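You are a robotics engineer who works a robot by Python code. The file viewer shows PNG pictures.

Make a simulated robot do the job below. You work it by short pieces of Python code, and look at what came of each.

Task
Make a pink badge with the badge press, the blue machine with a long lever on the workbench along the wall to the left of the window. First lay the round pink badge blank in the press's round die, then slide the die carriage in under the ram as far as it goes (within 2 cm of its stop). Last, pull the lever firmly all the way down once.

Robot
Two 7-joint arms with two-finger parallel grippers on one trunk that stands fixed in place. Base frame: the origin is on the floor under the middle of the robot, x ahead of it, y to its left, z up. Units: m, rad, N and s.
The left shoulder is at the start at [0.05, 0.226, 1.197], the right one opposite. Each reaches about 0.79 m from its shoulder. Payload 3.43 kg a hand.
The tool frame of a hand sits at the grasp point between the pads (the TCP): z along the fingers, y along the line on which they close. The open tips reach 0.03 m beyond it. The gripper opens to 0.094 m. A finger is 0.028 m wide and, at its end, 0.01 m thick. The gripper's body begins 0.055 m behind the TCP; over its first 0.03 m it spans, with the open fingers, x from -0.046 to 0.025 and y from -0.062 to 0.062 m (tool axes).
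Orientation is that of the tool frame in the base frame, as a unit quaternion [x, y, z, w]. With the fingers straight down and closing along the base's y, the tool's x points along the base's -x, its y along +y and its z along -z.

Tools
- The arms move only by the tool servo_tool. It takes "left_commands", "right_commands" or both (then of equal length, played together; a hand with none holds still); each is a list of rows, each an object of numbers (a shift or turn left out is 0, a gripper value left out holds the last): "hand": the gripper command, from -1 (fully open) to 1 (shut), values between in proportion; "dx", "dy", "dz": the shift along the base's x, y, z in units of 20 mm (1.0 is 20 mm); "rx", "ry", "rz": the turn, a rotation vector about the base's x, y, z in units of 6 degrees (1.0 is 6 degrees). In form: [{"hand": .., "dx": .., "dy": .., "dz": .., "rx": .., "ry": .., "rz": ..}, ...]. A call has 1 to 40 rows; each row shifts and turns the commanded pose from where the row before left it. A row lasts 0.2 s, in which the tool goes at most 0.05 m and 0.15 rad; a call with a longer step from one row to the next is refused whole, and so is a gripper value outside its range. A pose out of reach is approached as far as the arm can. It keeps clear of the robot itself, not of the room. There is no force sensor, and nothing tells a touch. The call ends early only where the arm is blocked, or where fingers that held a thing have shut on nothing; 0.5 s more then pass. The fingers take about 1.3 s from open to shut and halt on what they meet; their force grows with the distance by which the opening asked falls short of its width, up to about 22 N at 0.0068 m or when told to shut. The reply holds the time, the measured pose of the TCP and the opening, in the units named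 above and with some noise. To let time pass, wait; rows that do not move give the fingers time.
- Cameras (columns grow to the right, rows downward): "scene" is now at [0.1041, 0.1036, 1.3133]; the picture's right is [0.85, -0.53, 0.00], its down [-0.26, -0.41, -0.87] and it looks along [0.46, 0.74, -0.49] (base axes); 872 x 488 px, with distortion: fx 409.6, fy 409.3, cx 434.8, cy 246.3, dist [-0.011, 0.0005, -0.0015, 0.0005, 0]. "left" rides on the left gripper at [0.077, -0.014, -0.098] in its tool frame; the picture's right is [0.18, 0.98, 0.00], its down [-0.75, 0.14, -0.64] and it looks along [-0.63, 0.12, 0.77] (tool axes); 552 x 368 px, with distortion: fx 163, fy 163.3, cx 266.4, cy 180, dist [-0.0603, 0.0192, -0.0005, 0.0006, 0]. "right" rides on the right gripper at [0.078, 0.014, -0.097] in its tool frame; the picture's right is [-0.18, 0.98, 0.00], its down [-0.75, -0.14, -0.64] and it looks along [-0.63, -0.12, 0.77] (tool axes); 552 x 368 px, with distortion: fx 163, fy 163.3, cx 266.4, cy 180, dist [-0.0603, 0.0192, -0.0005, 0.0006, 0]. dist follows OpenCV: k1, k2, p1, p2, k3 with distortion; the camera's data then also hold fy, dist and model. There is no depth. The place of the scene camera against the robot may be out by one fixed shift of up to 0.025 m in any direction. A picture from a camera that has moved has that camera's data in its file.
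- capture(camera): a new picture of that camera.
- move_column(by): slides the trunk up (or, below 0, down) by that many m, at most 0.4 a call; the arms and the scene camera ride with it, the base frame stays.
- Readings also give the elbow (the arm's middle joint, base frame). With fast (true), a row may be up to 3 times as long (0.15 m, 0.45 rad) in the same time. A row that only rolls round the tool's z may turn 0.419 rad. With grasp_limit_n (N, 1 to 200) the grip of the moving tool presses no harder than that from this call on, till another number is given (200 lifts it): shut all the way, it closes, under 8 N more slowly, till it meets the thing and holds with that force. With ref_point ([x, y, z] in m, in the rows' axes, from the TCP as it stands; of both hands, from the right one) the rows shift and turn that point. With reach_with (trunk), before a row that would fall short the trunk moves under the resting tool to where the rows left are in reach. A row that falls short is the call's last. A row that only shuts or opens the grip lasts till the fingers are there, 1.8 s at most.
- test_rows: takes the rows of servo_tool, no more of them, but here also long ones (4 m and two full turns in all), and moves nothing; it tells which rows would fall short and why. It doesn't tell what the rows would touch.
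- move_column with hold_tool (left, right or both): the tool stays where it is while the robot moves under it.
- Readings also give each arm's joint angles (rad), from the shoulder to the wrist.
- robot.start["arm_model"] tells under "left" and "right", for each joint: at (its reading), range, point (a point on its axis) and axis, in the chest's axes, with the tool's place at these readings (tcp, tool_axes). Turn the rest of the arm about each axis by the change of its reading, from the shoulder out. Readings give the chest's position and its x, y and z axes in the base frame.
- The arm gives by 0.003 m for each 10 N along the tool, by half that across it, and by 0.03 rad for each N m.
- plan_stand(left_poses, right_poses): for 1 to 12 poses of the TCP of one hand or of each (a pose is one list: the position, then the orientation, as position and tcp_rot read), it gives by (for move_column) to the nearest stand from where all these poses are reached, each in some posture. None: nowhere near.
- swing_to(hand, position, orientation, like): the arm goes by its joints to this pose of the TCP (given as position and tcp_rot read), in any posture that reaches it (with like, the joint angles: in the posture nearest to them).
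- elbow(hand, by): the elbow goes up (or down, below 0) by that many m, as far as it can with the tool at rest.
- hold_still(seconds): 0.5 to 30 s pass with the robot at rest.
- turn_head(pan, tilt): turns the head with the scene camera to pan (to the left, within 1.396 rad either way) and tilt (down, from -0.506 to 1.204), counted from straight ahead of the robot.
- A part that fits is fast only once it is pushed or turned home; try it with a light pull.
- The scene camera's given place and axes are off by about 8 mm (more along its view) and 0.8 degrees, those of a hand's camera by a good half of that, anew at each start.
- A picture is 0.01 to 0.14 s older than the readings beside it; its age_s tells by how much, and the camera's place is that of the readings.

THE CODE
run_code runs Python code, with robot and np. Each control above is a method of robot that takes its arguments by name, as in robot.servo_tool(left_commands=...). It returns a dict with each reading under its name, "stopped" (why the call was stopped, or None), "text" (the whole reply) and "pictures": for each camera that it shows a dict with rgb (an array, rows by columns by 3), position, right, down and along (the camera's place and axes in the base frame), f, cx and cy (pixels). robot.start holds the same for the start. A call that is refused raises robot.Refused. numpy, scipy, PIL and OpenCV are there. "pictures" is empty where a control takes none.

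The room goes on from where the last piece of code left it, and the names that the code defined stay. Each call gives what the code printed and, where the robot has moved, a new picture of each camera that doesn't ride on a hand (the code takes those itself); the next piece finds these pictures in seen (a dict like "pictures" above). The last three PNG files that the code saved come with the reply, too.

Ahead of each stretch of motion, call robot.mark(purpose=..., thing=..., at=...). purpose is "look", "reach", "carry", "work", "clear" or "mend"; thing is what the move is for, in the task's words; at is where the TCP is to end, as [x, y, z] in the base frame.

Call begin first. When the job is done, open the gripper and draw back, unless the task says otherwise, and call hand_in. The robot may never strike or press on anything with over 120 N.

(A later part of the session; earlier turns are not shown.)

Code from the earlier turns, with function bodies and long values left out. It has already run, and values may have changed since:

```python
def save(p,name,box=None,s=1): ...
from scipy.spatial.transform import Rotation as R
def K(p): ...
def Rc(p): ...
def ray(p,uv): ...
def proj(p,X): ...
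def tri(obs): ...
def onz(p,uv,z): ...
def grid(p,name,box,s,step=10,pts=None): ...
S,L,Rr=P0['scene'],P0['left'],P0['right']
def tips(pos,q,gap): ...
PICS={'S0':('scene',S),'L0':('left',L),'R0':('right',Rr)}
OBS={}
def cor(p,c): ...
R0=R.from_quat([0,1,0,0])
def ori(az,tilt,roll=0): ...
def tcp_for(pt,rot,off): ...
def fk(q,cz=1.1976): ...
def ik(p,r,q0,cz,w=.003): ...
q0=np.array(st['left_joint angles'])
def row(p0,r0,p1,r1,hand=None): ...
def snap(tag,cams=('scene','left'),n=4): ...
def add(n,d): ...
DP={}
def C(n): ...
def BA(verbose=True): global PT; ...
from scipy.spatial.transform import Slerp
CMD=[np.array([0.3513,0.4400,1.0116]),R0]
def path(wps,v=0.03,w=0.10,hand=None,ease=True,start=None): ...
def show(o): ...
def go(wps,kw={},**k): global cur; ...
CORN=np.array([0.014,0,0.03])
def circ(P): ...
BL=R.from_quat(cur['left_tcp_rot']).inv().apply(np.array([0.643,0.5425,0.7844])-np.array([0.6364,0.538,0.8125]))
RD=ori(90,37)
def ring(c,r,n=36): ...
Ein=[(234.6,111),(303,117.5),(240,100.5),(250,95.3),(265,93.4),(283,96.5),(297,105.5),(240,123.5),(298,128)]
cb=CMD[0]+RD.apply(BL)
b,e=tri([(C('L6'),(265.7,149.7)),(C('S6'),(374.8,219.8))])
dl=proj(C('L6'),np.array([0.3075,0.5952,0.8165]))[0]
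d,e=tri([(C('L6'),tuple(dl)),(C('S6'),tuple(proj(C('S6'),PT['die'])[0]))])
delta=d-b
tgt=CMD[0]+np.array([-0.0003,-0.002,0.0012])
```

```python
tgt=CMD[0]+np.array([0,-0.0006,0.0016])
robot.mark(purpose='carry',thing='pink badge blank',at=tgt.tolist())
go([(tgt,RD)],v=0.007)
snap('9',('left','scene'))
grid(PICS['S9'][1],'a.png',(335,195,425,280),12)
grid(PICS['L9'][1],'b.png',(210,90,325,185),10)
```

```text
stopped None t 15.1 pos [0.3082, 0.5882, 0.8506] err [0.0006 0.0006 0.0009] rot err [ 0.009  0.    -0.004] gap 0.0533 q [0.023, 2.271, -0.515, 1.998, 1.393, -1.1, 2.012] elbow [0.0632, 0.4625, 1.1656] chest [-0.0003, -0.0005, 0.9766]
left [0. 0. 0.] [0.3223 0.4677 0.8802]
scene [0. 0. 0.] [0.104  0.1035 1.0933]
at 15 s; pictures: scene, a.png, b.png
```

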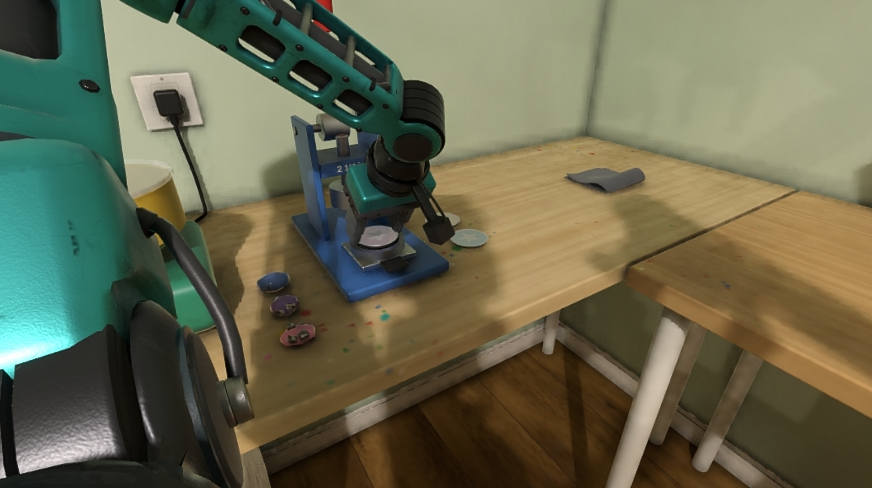

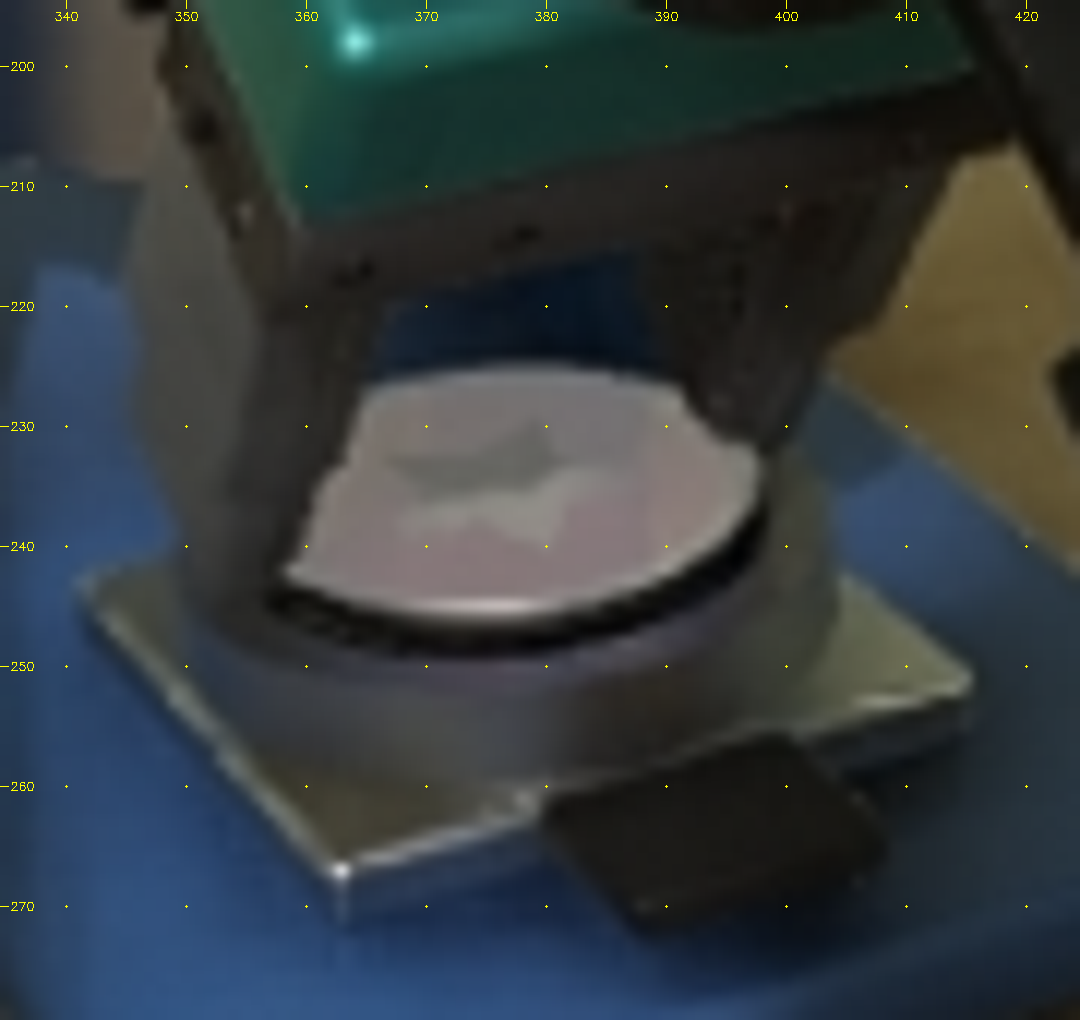

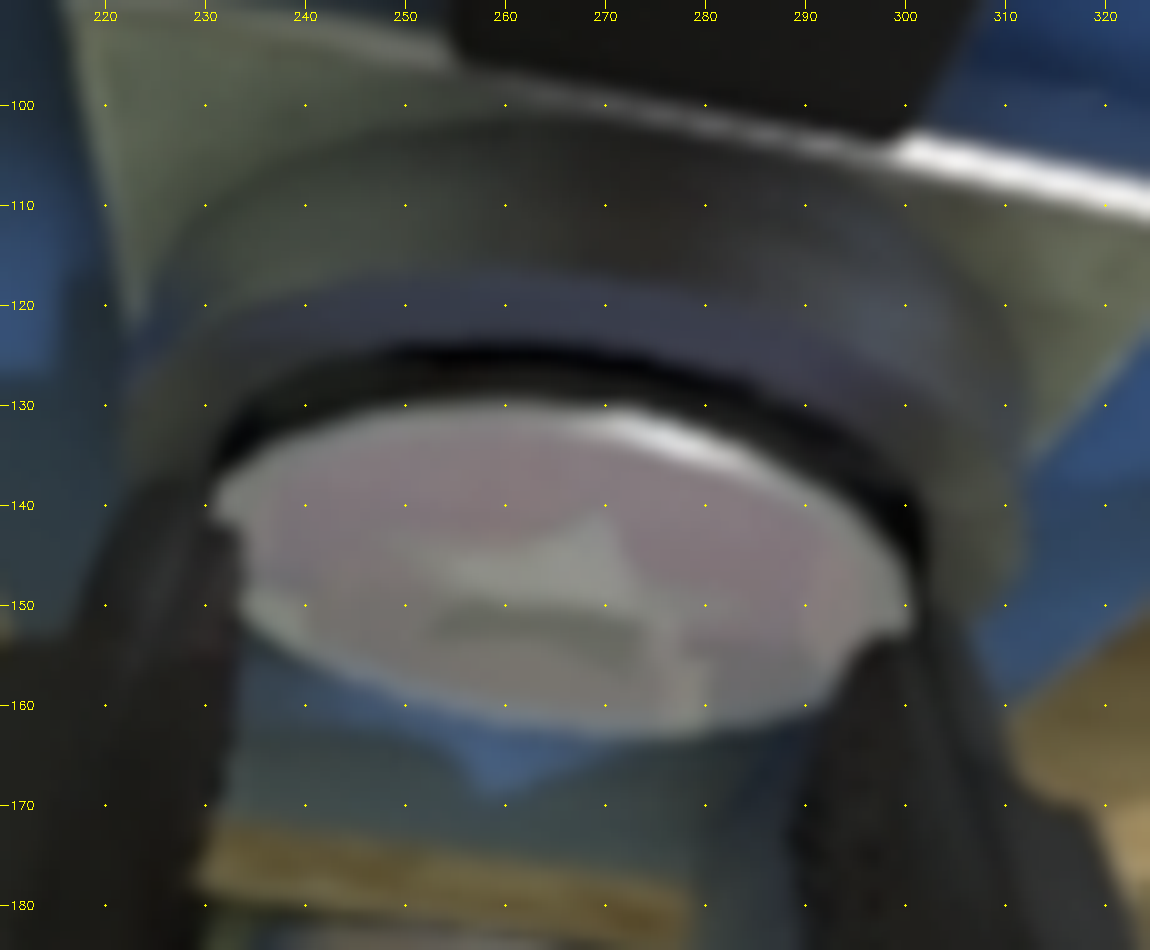

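```python
robot.mark(purpose='clear',thing='pink badge blank',at=CMD[0].tolist())
cur=robot.servo_tool(left_commands=[{'hand':-0.42}]);show(cur)
snap('10',('left','scene'))
grid(PICS['S10'][1],'a.png',(335,195,425,280),12)
grid(PICS['L10'][1],'b.png',(210,50,335,215),7)
add('L6',dict(tabFL=(316,40),tabFR=(261.5,26),tabBR=(258.3,66.5),tabBL=(301.5,75)))
add('S6',dict(tabFL=(388,270),tabFR=(408.5,263.7),tabBR=(400,255.7),tabBL=(379.5,261.7)))
for k in['tabFL','tabFR','tabBR','tabBL']:print(k,tri([(C(n),uv) for n,uv in OBS[k].items()]))
```

```text
stopped None t 15.9 pos [0.307, 0.5874, 0.8519] err [-0.0006 -0.0002  0.0022] rot err [0.006 0.001 0.009] gap 0.0659 q [0.021, 2.271, -0.51, 1.995, 1.405, -1.107, 2.014] elbow [0.0644, 0.4627, 1.165] chest [-0.0005, -0.0007, 0.9767]
left [0. 0. 0.] [0.3235 0.4656 0.8829]
scene [0. 0. 0.] [0.1037 0.1033 1.0934]
tabFL (array([0.2918854 , 0.52979532, 0.80488601]), [array([-0. , -0.2]), array([-0., -0.])])
tabFR (array([0.32296536, 0.53097111, 0.8034622 ]), [array([0.4, 0.7]), array([0.3, 0.1])])
tabBR (array([0.32242062, 0.55540568, 0.80420145]), [array([0., 0.]), array([0., 0.])])
tabBL (array([0.29143815, 0.55440259, 0.80482396]), [array([0.1, 0.5]), array([0.2, 0.2])])
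at 16 s; pictures: scene, a.png, b.png
```

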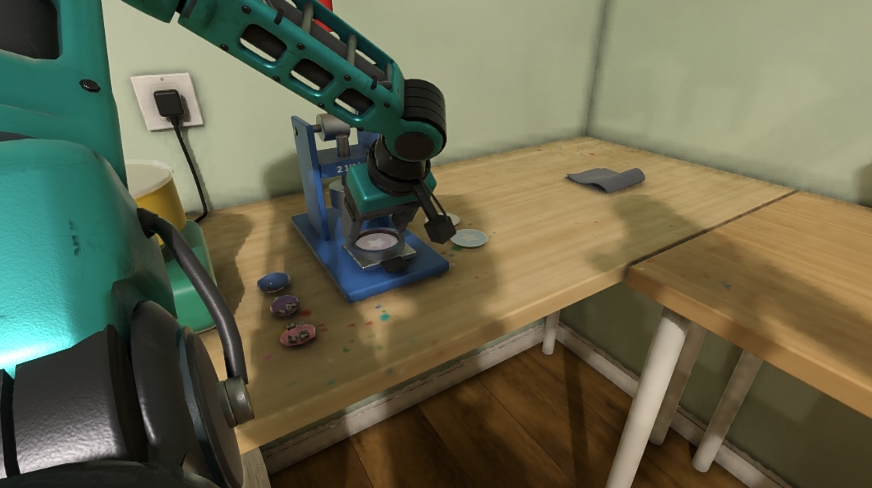

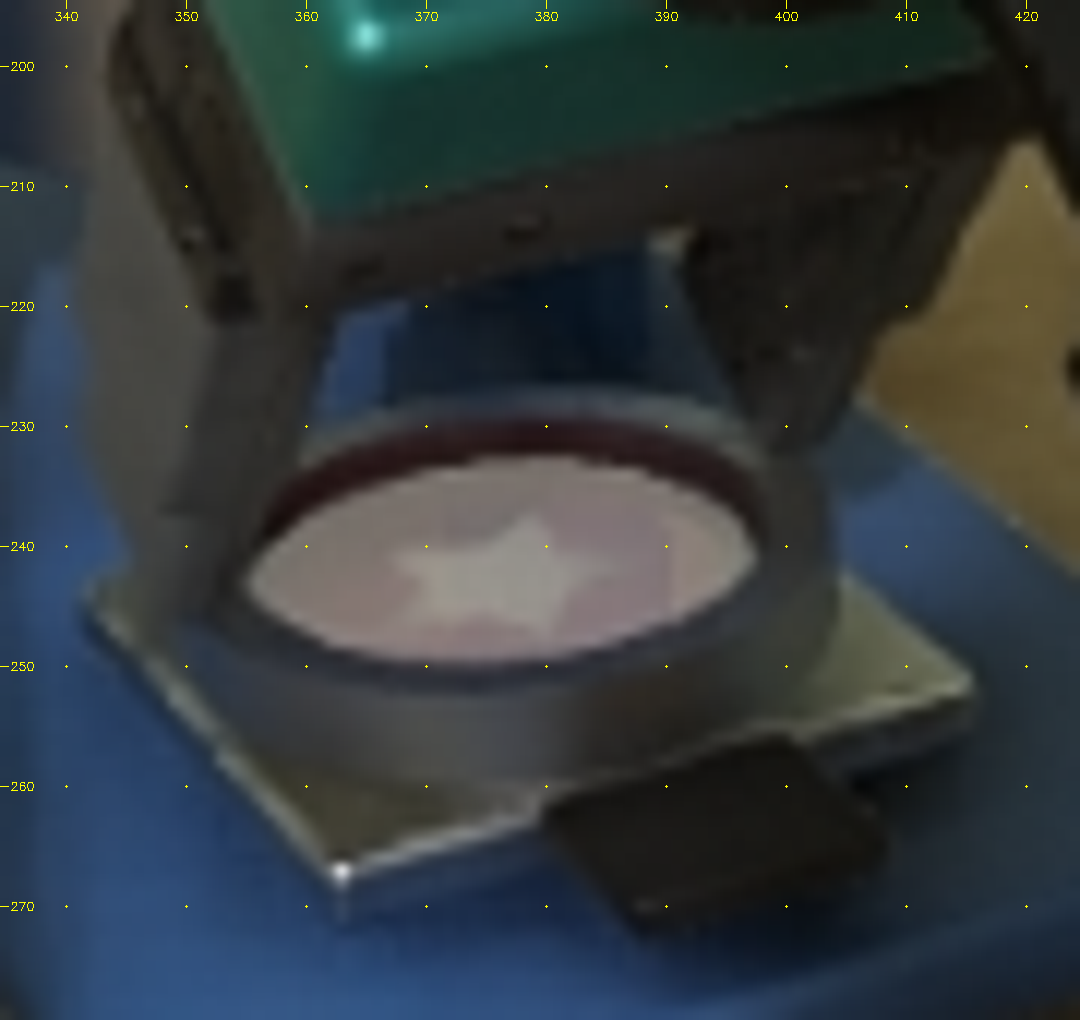

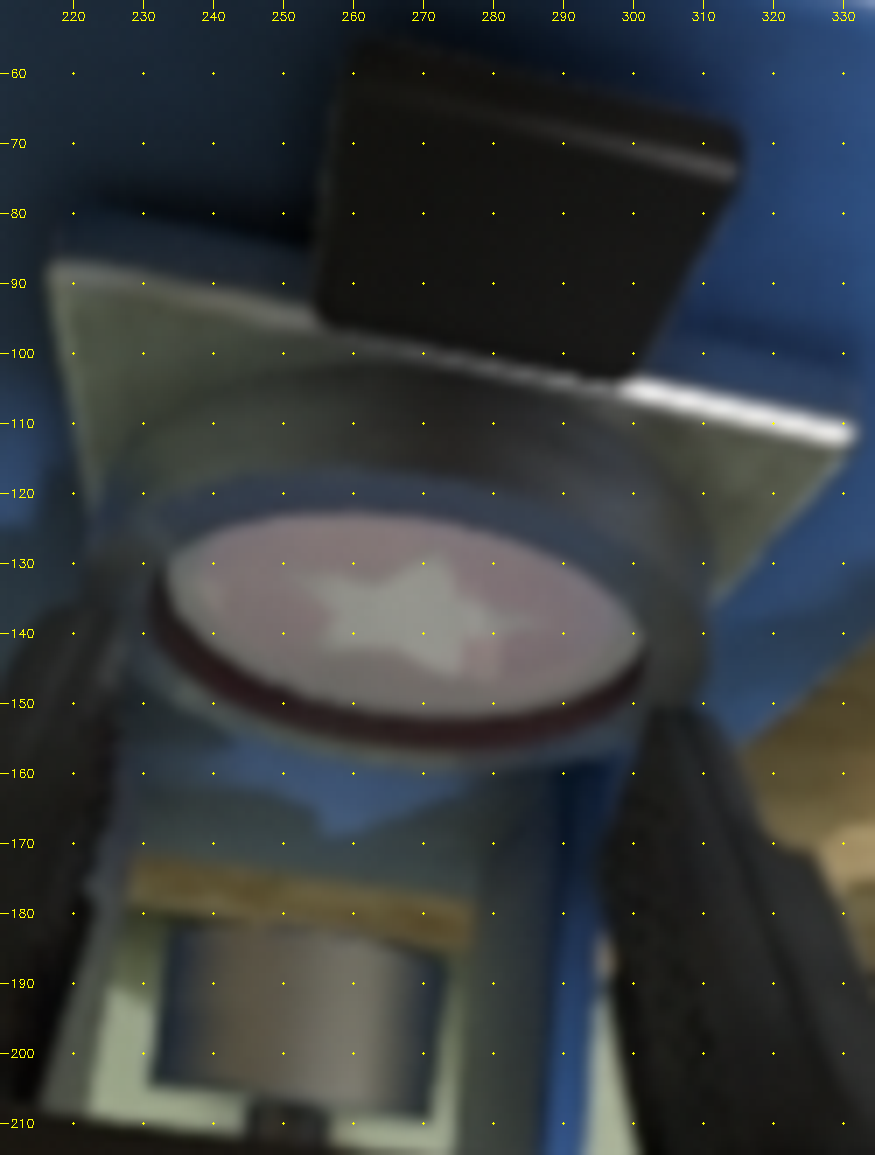

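```python
pt=tcp_for([0.3072,0.5345,0.7958],RD,CORN);print(pt)
w=[(CMD[0]+np.array([0,-0.006,0.009]),RD),(np.array([0.3072,pt[1]+0.008,0.857]),RD),(pt+np.array([0,-0.002,0.018]),RD),(pt,RD)]
print(robot.test_rows(left_commands=path(w+[(pt+np.array([0,.102,0]),RD)],v=0.014))['text'])
robot.mark(purpose='reach',thing='die carriage',at=pt.tolist())
rows=path(w,v=0.012)
for i,r_ in enumerate(rows):
    if i>=2:r_['hand']=0.0
cur=robot.servo_tool(left_commands=rows);CMD[:]=[pt,RD];show(cur)
if not cur['stopped'] and np.linalg.norm(np.array(cur['left_position'])-pt)<.003:
    cur=robot.servo_tool(left_commands=[{'hand':1}],grasp_limit_n=12);show(cur)
snap('11',('left','scene'))
grid(PICS['S11'][1],'a.png',(300,170,450,300),7)
grid(PICS['L11'][1],'b.png',(190,90,345,225),7)
```

```text
[0.3072     0.52762645 0.82818448]
every row is in reach
stopped None t 17.9 pos [0.3077, 0.5276, 0.8284] err [ 0.0005 -0.      0.0002] rot err [0.004 0.    0.003] gap 0.0473 q [-0.093, 2.278, -0.375, 2.15, 1.363, -1.169, 2.244] elbow [0.0864, 0.4629, 1.1676] chest [-0.0003, -0.0005, 0.9768]
stopped None t 19.3 pos [0.3059, 0.5278, 0.8285] err [-0.0013  0.0002  0.0003] rot err [0.004 0.001 0.   ] gap 0.0317 q [-0.089, 2.278, -0.379, 2.155, 1.358, -1.169, 2.246] elbow [0.0853, 0.4581, 1.1683] chest [-0.0004, -0.0006, 0.9768]
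left [0. 0. 0.] [0.3215 0.4063 0.8595]
scene [0. 0. 0.] [0.1038 0.1034 1.0935]
at 19 s; pictures: scene, a.png, b.png
```

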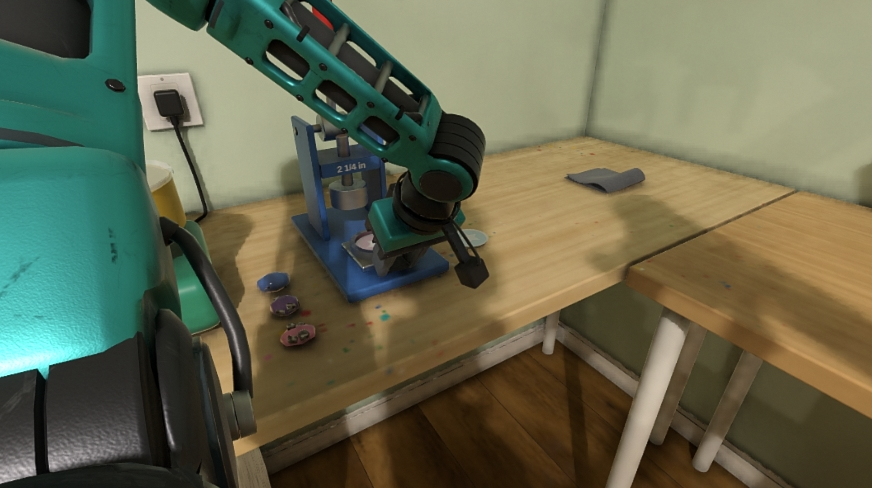

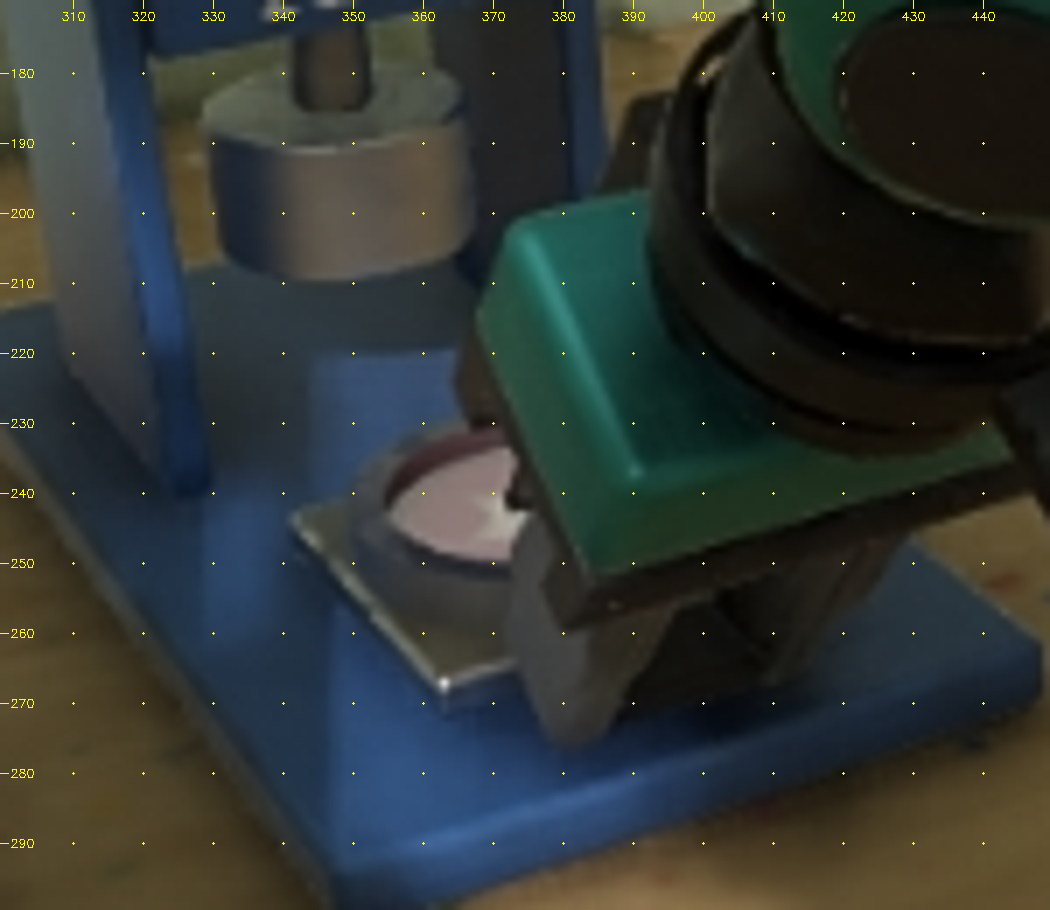

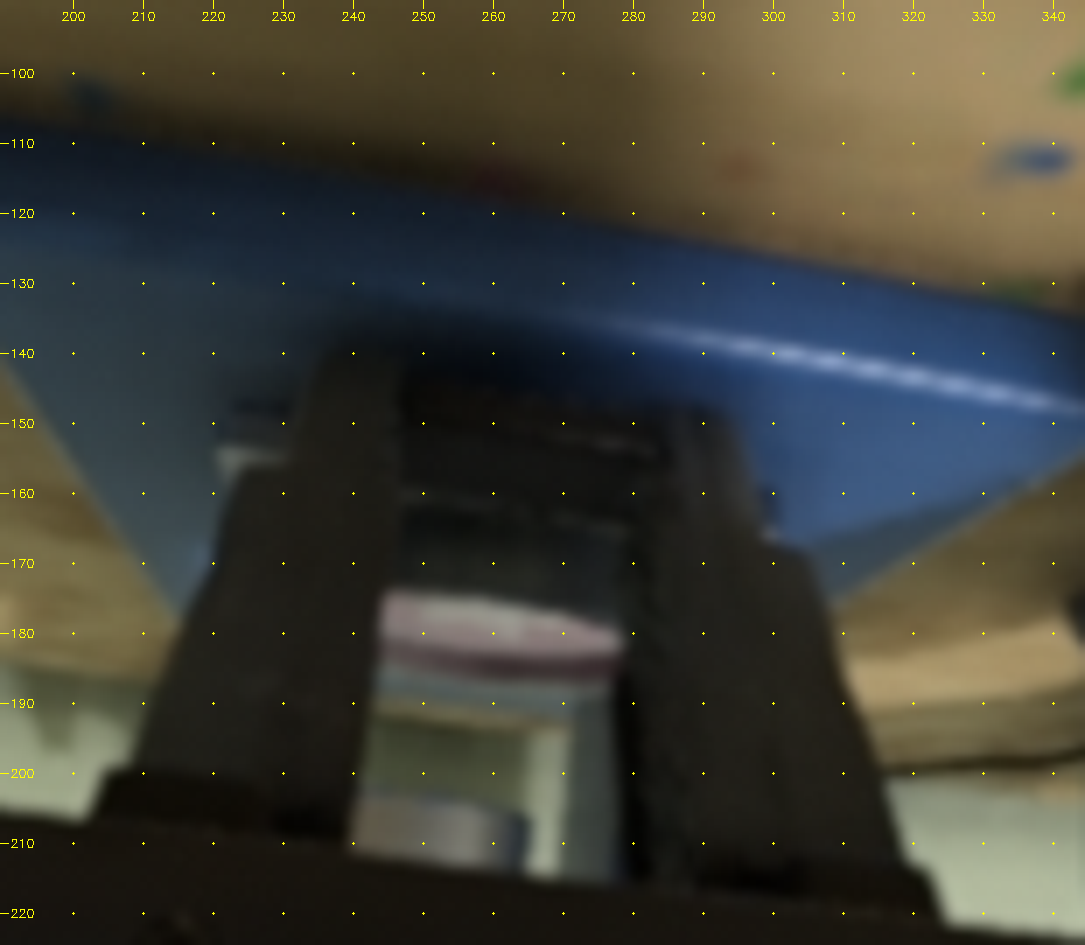

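```python
add('S1',dict(ramtop=(342,135),hub=(332.5,126)));add('L1',dict(ramtop=(486.5,142.5)))
ra=tri([(C(n),uv) for n,uv in OBS['ramtop'].items()]);print(ra,tri([(C(n),uv) for n,uv in OBS['hub'].items()]))
trav=ra[0][1]-0.5958;print(trav)
assert .09<trav<.11
pe=pt+np.array([0,trav+0.002,0])
robot.mark(purpose='work',thing='die carriage',at=pe.tolist())
go([(pe,RD)],v=0.010)
snap('12',('left','scene'))
grid(PICS['S12'][1],'a.png',(280,150,460,320),6,pts=proj(C('S12'),[PT[k]+[0,trav,0] for k in['carFL','carBL']]+[PT[k] for k in['baseFL','baseFR','baseBL']]))
grid(PICS['L12'][1],'b.png',(190,90,345,225),7)
```

```text
(array([0.30708027, 0.69488752, 0.94395459]), [array([ 0.2, -0.1]), array([-0.2,  0. ]), array([-0.6,  0.1]), array([-0. ,  0.3])]) (array([0.3077447 , 0.7290737 , 0.95067447]), [array([0.1, 0.1]), array([ 0.7, -0.6]), array([0.9, 0.1])])
0.09908751938181237
stopped None t 21.8 pos [0.3088, 0.6272, 0.8284] err [ 0.0016 -0.0015  0.0002] rot err [ 0.002 -0.     0.   ] gap 0.0317 q [-0.014, 2.21, -0.576, 1.878, 1.365, -1.018, 1.946] elbow [0.0669, 0.4725, 1.1491] chest [-0.0003, -0.0006, 0.9768]
left [0. 0. 0.] [0.3219 0.5062 0.8609]
scene [0. 0. 0.] [0.104  0.1033 1.0935]
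at 22 s; pictures: scene, a.png, b.png
```

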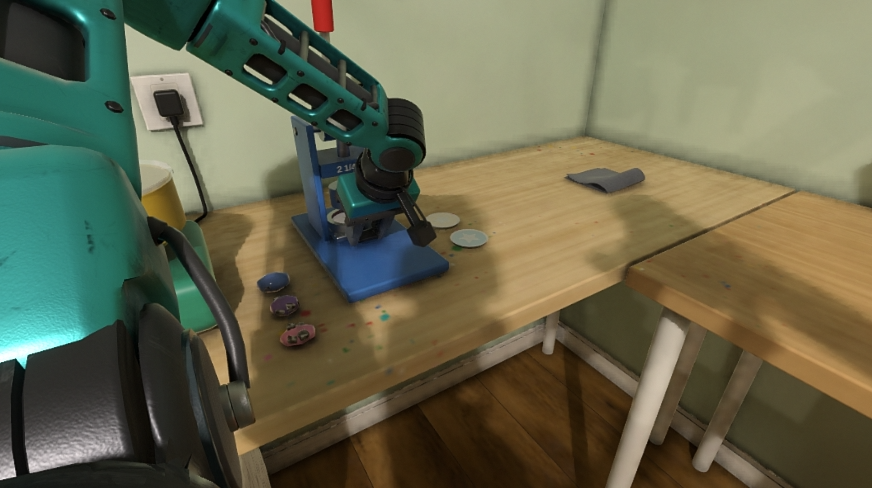

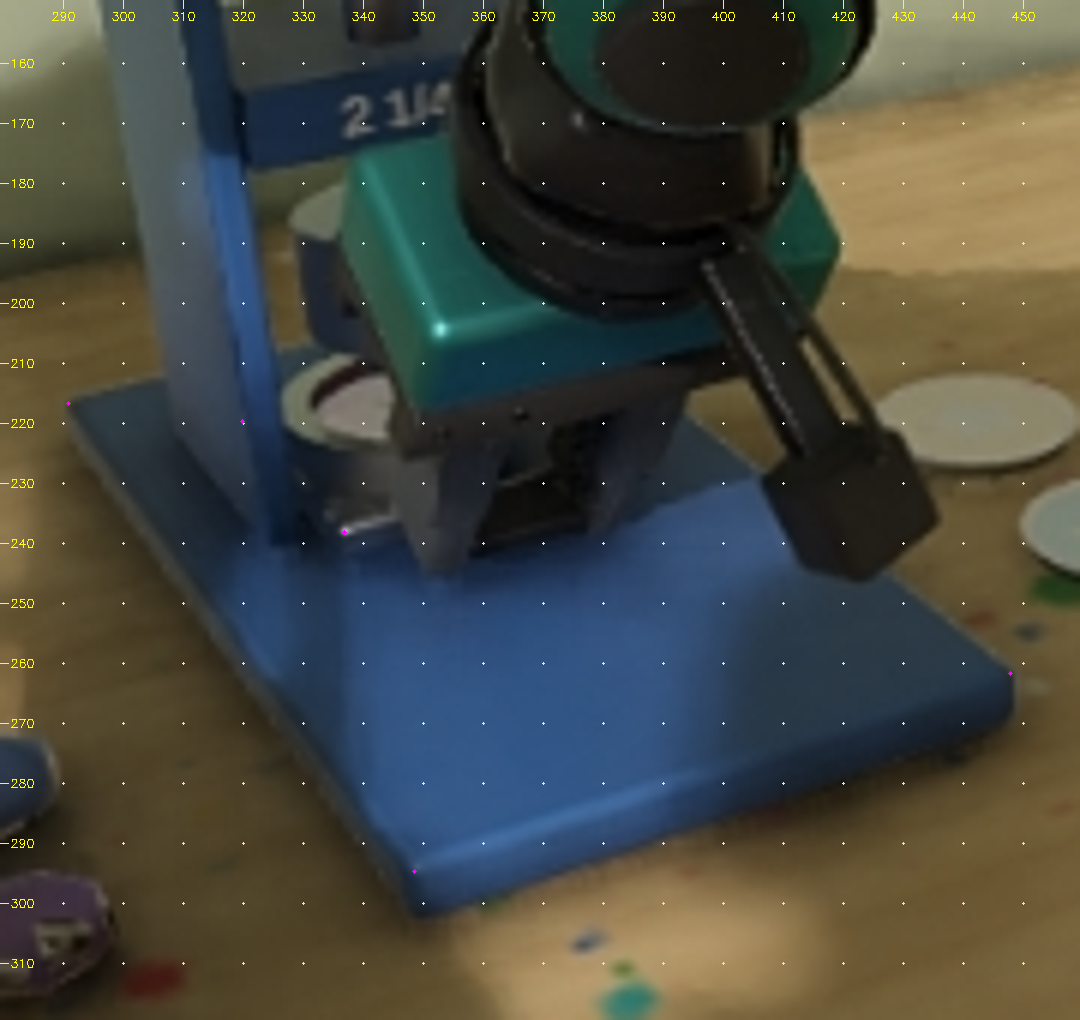

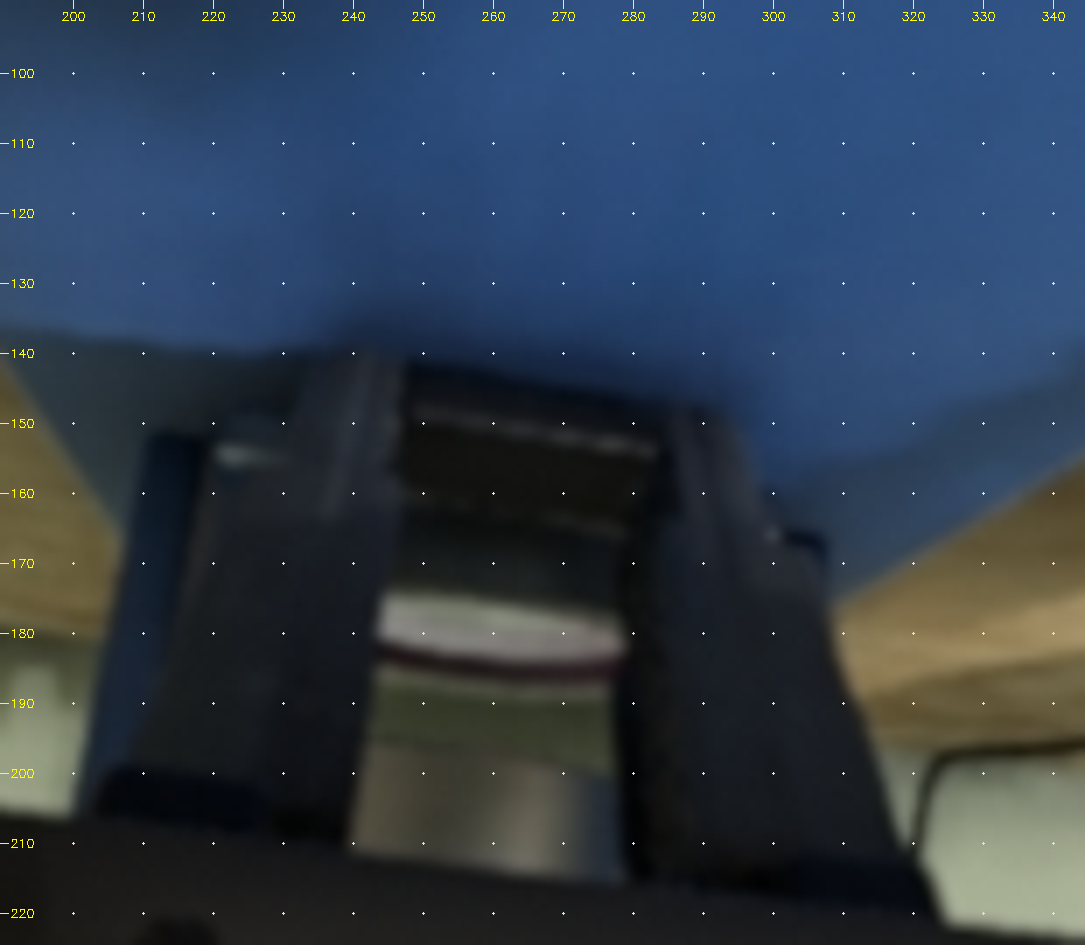

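```python
pe2=pe+np.array([0,.003,0])
robot.mark(purpose='work',thing='die carriage',at=pe2.tolist())
go([(pe2,RD)],v=0.002)
snap('13',('left','scene'))
grid(PICS['S13'][1],'a.png',(280,150,460,320),6,pts=proj(C('S13'),[PT[k]+[0,trav,0] for k in['carFL','carBL']]+[PT[k] for k in['baseFL','baseFR','baseBL']]))
def spot(n,u,v,r=2):
    a=PICS[n][1]['rgb'][v-r:v+r+1,u-r:u+r+1].astype(float).sum(2);a=np.clip(a-a.mean(),0,None)**2;yy,xx=np.mgrid[v-r:v+r+1,u-r:u+r+1];return (a*xx).sum()/a.sum(),(a*yy).sum()/a.sum()
print(spot('S12',337,238),spot('S13',337,238),spot('S12',349,294),spot('S13',349,294))
# shelf and lever geometry
def onx(p,uv,x):
    o,d=ray(p,uv);return o+d*(x-o[0])/d[0]
def ony(p,uv,y):
    o,d=ray(p,uv);return o+d*(y-o[1])/d[1]
print('lever top',tri([(C('S0'),(339.5,137.3)),(C('L0'),(488,142))]))
print('handle base',tri([(C('S0'),(343.4,186)),(C('L0'),(439.5,121)),(C('S1'),(323.3,30))]))
grid(S,'b.png',(100,0,470,130),3.6)
grid(L,'c.png',(380,200,552,368),6)
```

```text
stopped None t 22.6 pos [0.3072, 0.6289, 0.8277] err [ 0.     -0.0028 -0.0005] rot err [-0.006 -0.001 -0.002] gap 0.0322 q [-0.012, 2.206, -0.576, 1.869, 1.374, -1.016, 1.934] elbow [0.0682, 0.4752, 1.1482] chest [0.0, 0.0005, 0.9776]
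left [0. 0. 0.] [0.3225 0.508  0.8612]
scene [0. 0. 0.] [0.1037 0.1026 1.0937]
(np.float64(337.46216086911676), np.float64(237.85368099195702)) (np.float64(337.4902617387175), np.float64(237.90545541303374)) (np.float64(350.00949445719493), np.float64(293.1374303409013)) (np.float64(350.11182133470317), np.float64(293.0355601294727))
lever top (array([0.30665142, 0.70284191, 1.15877022]), [array([0.2, 0.1]), array([ 0.5, -0.1])])
handle base (array([0.3068903 , 0.71611426, 1.07917686]), [array([-0.1, -0.1]), array([-0.1,  0. ]), array([0.1, 0.1])])
at 23 s; pictures: scene, a.png, b.png, c.png
```

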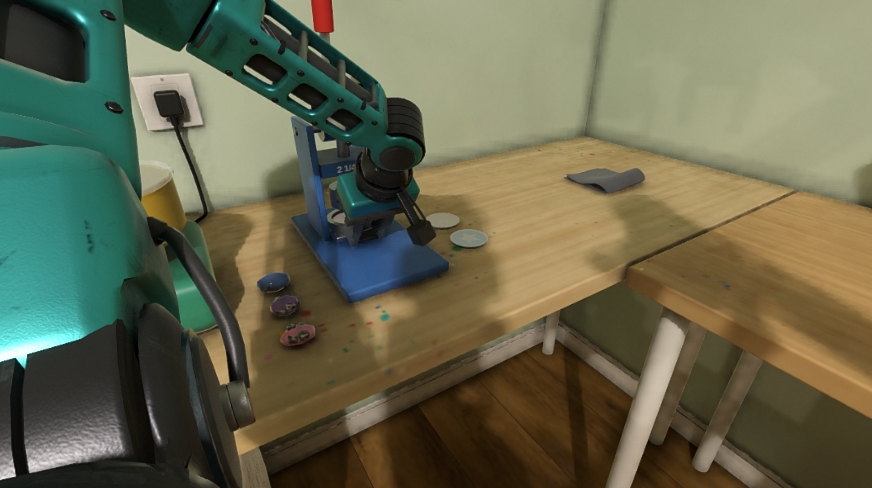

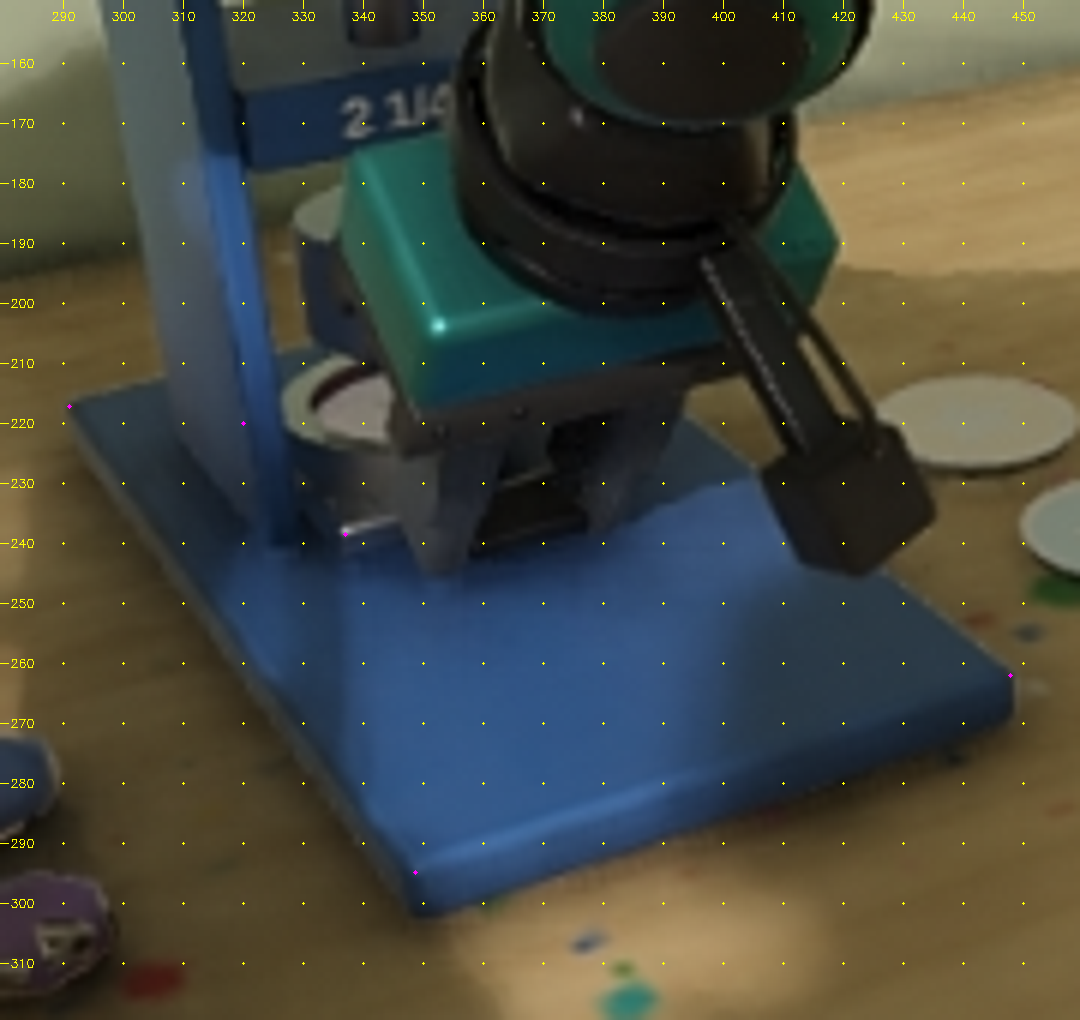

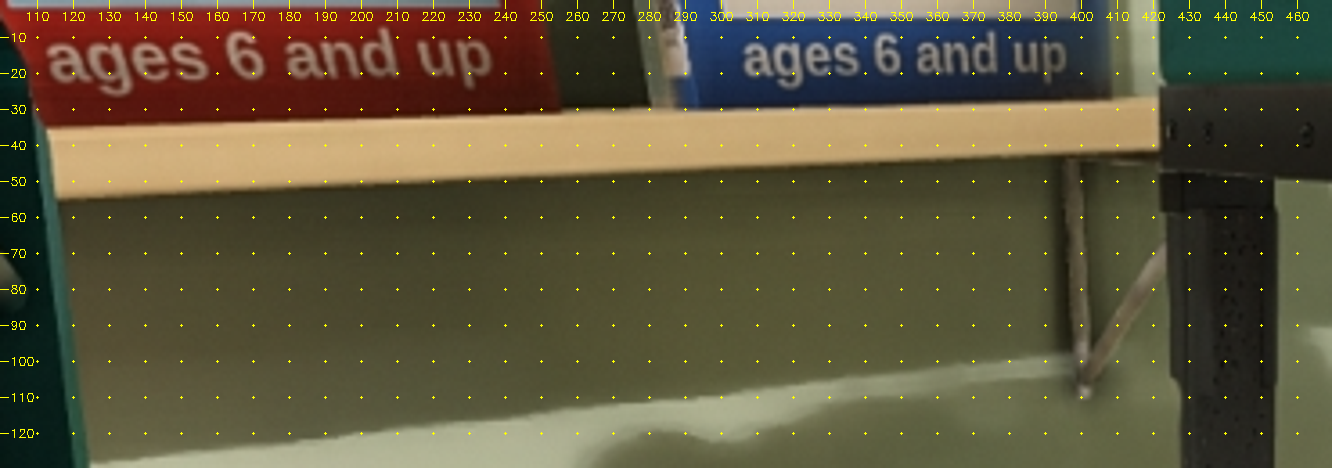

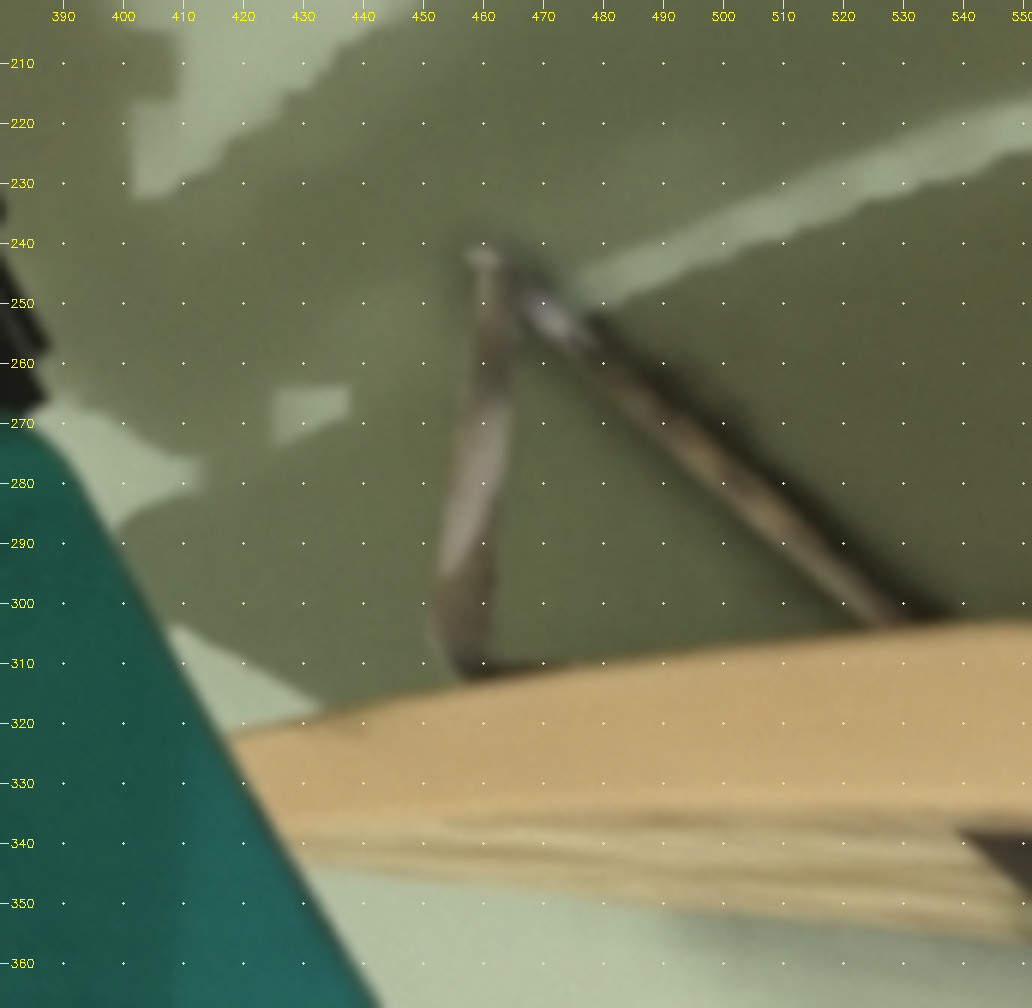

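```python
print('pin',tri([(C('S1'),(295.5,130.5)),(C('S0'),(318,260.3)),(C('L0'),(415,73))]))
print('pinR',tri([(C('S1'),(361,122.7)),(C('S0'),(373,245.8)),(C('L0'),(385,121.5)),(C('L1'),(478,179.5))]))
def plane(p,a,b):
    o,d1=ray(p,a);_,d2=ray(p,b);n=np.cross(d1,d2);return n/np.linalg.norm(n),o
for (a,b,c,d) in [((120,35),(420,26.5),(430,337.5),(535,334)),((120,54.5),(420,41.7),(420,321),(545,303.3))]:
    n1,o1=plane(C('S0'),a,b)
    for uv in(c,d):
        o,dd=ray(C('L0'),uv);print('shelf',o+dd*((o1-o)@n1)/(dd@n1))
print('bracket',onx(C('L0'),(455,310),0.542),onx(C('L0'),(530,303),0.542),onx(C('S0'),(398,44),0.542))
print('handle dia',np.linalg.norm(ony(C('S0'),(330.5,138),.703)-ony(C('S0'),(348.5,138),.703))*np.cos(np.arctan2(.2,.6)))
H=np.array([0.307,0.7305,0.9507])
def hook(phi,r=0.180,off=0.013,tilt=0):
    f=np.radians(phi);u=np.array([0,-np.sin(f),np.cos(f)]);n=np.array([0,np.cos(f),np.sin(f)])
    rot=R.from_euler('x',tilt,degrees=True)*R0
    return tcp_for(H+r*u+off*n,rot,[0,0.047,0.03]),rot
q=q0.copy()
for ph in [5,30,60,90,110]:
    p,r_=hook(ph);q,e=ik(p,r_,q,1.177);print(ph,np.round(p,3),np.round(q,2),round(e,4),np.round(fk(q,1.177)[2][3],3))
print(robot.plan_stand(left_poses=[list(hook(ph)[0])+[0,1,0,0] for ph in[5,45,90,110]]+[[.307,.682,1.205,0,1,0,0]])['text'])
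print(ik(np.array([.307,.682,1.205]),R0,q0,1.177))
```

```text
pin (array([0.25130863, 0.73078541, 0.95147095]), [array([-0. , -0.1]), array([0.4, 0.3]), array([ 0.5, -0.2])])
pinR (array([0.35263904, 0.73324375, 0.94929622]), [array([-0.7,  0. ]), array([-0.4, -0.1]), array([-0.4,  0.1]), array([-0.9,  0.6])])
shelf [0.55844401 0.73562465 1.30019893]
shelf [0.44719699 0.73816848 1.30000317]
shelf [0.58640902 0.76536911 1.2775173 ]
shelf [0.43003286 0.76253726 1.2779525 ]
bracket [0.542      0.79781071 1.26837066] [0.542      0.96919954 1.24497404] [0.542      0.96512923 1.26649074]
handle dia 0.02605895800290758
5 [0.307 0.681 1.161] [-0.06  1.98 -0.04  0.94  1.97 -1.73 -0.59] 0.0001 [0.077 0.504 1.297]
30 [0.307 0.605 1.143] [ 0.27  2.04 -0.33  1.39  2.01 -1.63 -0.3 ] 0.0001 [0.033 0.5   1.308]
60 [0.307 0.534 1.082] [ 0.37  2.06 -0.5   1.76  2.01 -1.42 -0.06] 0.0001 [0.017 0.498 1.309]
90 [0.307 0.503 0.994] [ 0.32  1.98 -0.63  1.91  1.87 -1.19  0.09] 0.0 [0.031 0.509 1.287]
110 [0.307 0.51  0.931] [ 0.25  1.88 -0.69  1.87  1.75 -1.08  0.11] 0.0 [0.046 0.519 1.257]
by: 0.2
(array([-0.17562782,  2.06767493,  0.04970484,  0.79140153,  2.0248886 ,
       -1.80875035, -0.66680025]), np.float64(0.0001821080137121974))
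at 23 s; pictures: scene
```

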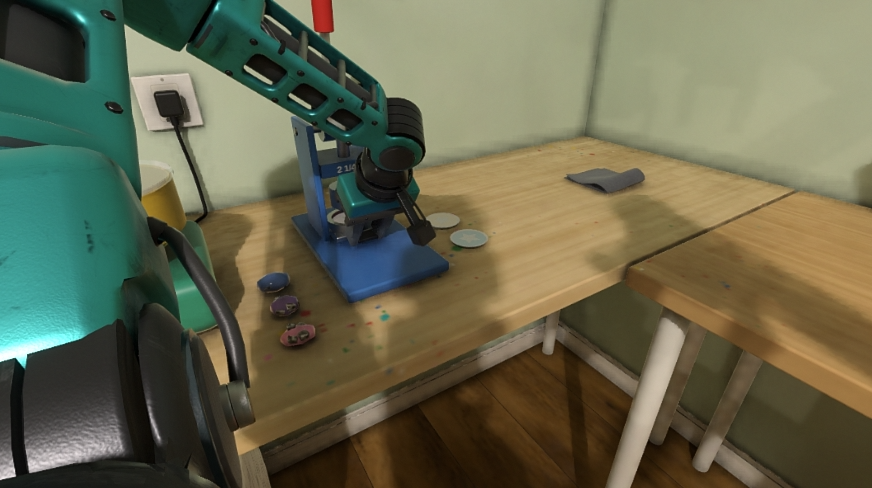

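```python
RL=R.from_euler('x',20,degrees=True)*R0
w=[(pe+np.array([0,-0.025,0.03]),RD),(np.array([0.307,0.575,0.91]),Slerp([0,1],R.concatenate([RD,RL]))(0.35)),(np.array([0.307,0.575,0.98]),RL)]
rows=path(w,v=0.025,w=0.11)
for i,r_ in enumerate(rows):
    if i>=3:r_['hand']=-1.0
t=robot.test_rows(left_commands=rows)['text'];print(t,len(rows))
if 'every row' in t:
    robot.mark(purpose='clear',thing='die carriage',at=w[-1][0].tolist())
    cur=robot.servo_tool(left_commands=[{'hand':0.0}]+rows,grasp_limit_n=200);CMD[:]=list(w[-1]);show(cur)
    snap('14',('left','scene'))
    grid(PICS['S14'][1],'a.png',(280,100,460,320),5,pts=proj(C('S14'),[PT[k]+[0,trav,0] for k in['carFL','carFR']]))
    if not cur['stopped']:
        robot.mark(purpose='reach',thing='lever',at=[0.307,0.678,1.144])
        cur=robot.move_column(by=0.2);CMD[0]=CMD[0]+[0,0,.2];show(cur)
        snap('15',('left','scene'))
        save(PICS['L15'][1],'b.png',None,2)
```

```text
every row is in reach 17
stopped None t 26.9 pos [0.3071, 0.5748, 0.9801] err [ 0.0001 -0.0002  0.0001] rot err [ 0.005 -0.     0.002] gap 0.0933 q [0.278, 2.267, -0.328, 1.705, 1.88, -1.477, -0.072] elbow [0.0164, 0.461, 1.1667] chest [0.0004, 0.0001, 0.9768]
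left [0. 0. 0.] [0.2312 0.5278 1.067 ]
scene [0. 0. 0.] [0.1041 0.1036 1.0929]
stopped None t 29.8 pos [0.3077, 0.575, 1.1786] err [ 0.0007  0.     -0.0014] rot err [0.005 0.002 0.002] gap 0.0933 q [0.276, 2.267, -0.333, 1.71, 1.881, -1.471, -0.068] elbow [0.0173, 0.4614, 1.3652] chest [0.0009, 0.0002, 1.1762]
left [0. 0. 0.] [0.231  0.5261 1.2654]
scene [0. 0. 0.] [0.1042 0.1037 1.2934]
at 30 s; pictures: scene, a.png, b.png
```

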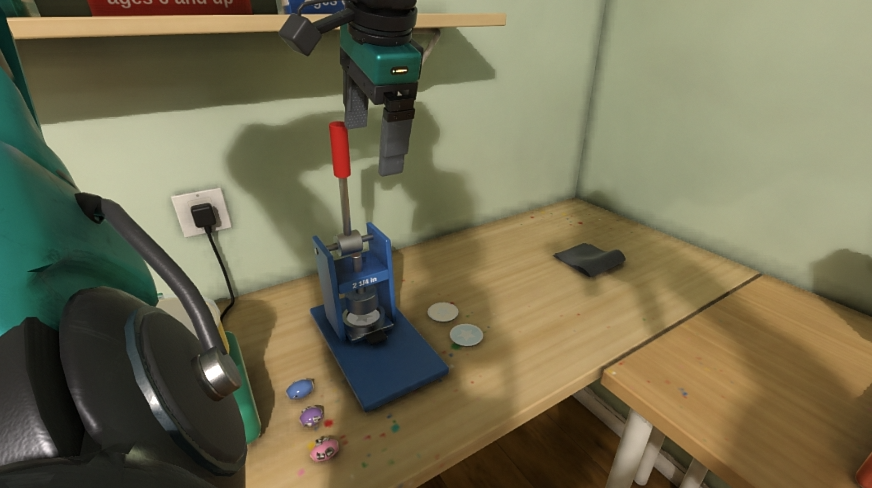

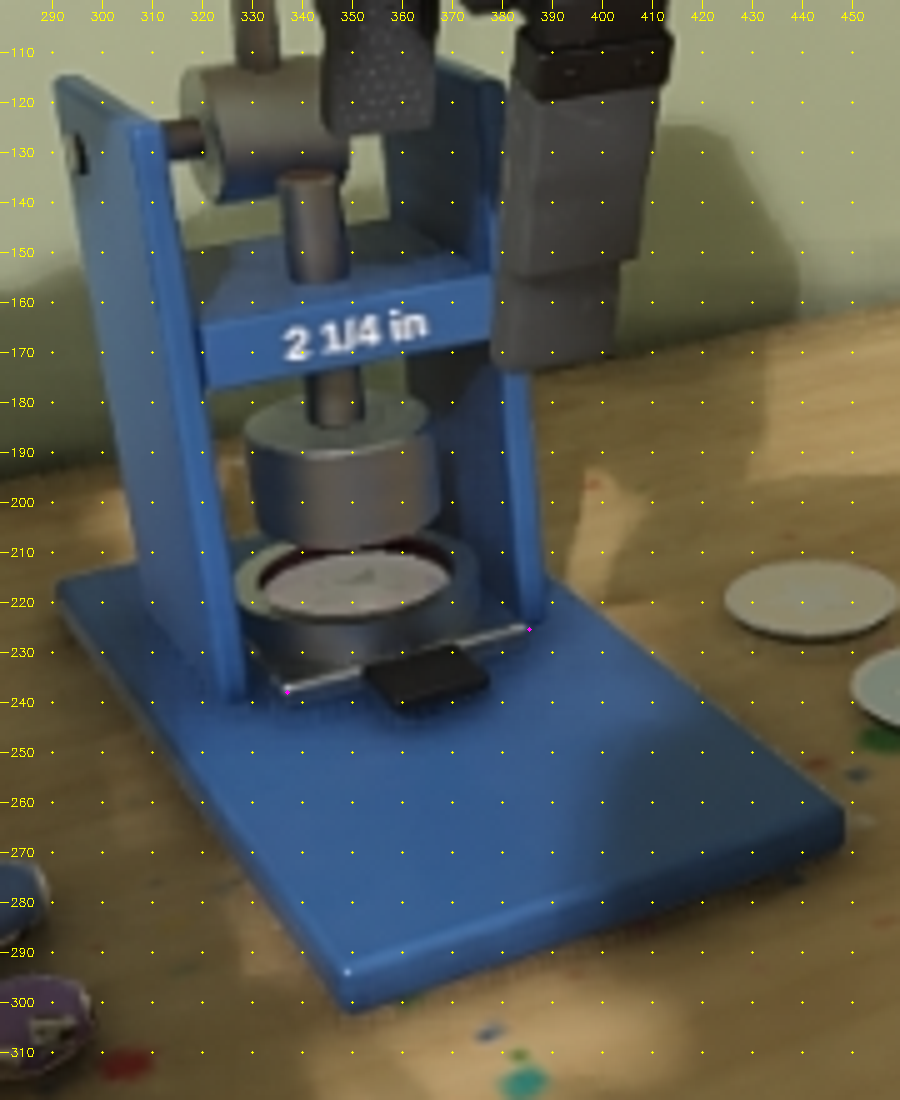

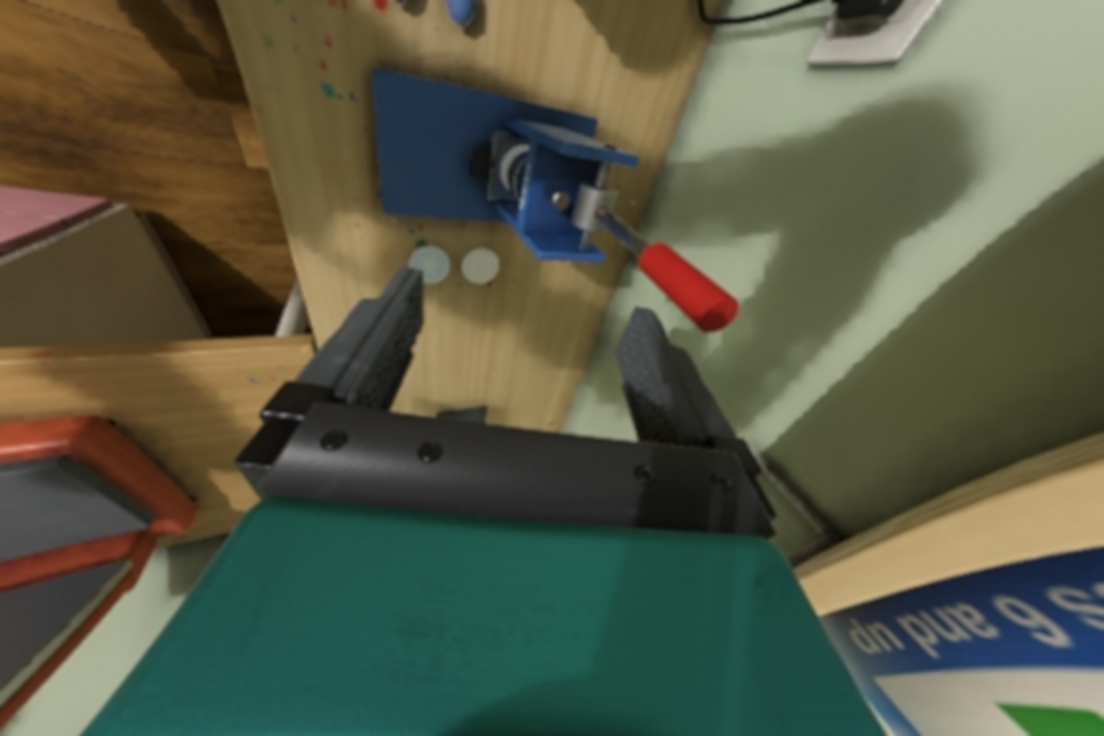

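```python
grid(PICS['L15'][1],'a.png',(260,70,390,180),9,pts=proj(C('L15'),[[0.3067,0.7028,1.1588],[0.3069,0.7161,1.0792],H]))
print('lever top',tri([(C('S0'),(339.5,137.3)),(C('L0'),(488,142)),(C('L15'),(358.5,156.5))]))
for (a,b,c,d) in [((120,35),(420,26.5),(410,307),(550,273)),((120,54.5),(420,41.7),(400,290),(550,231))]:
    n1,o1=plane(C('S0'),a,b)
    for uv in(c,d):
        o,dd=ray(C('L15'),uv);print('shelf',o+dd*((o1-o)@n1)/(dd@n1))
```

```text
lever top (array([0.30601421, 0.70226791, 1.15826833]), [array([-0. ,  0.6]), array([ 0.2, -0.9]), array([0.5, 1.4])])
shelf [0.44875412 0.76732998 1.29969568]
shelf [0.31870159 0.76547749 1.29951811]
shelf [0.41711868 0.73804666 1.27901571]
shelf [0.28898833 0.7491256  1.27880484]
at 30 s; pictures: a.png
```

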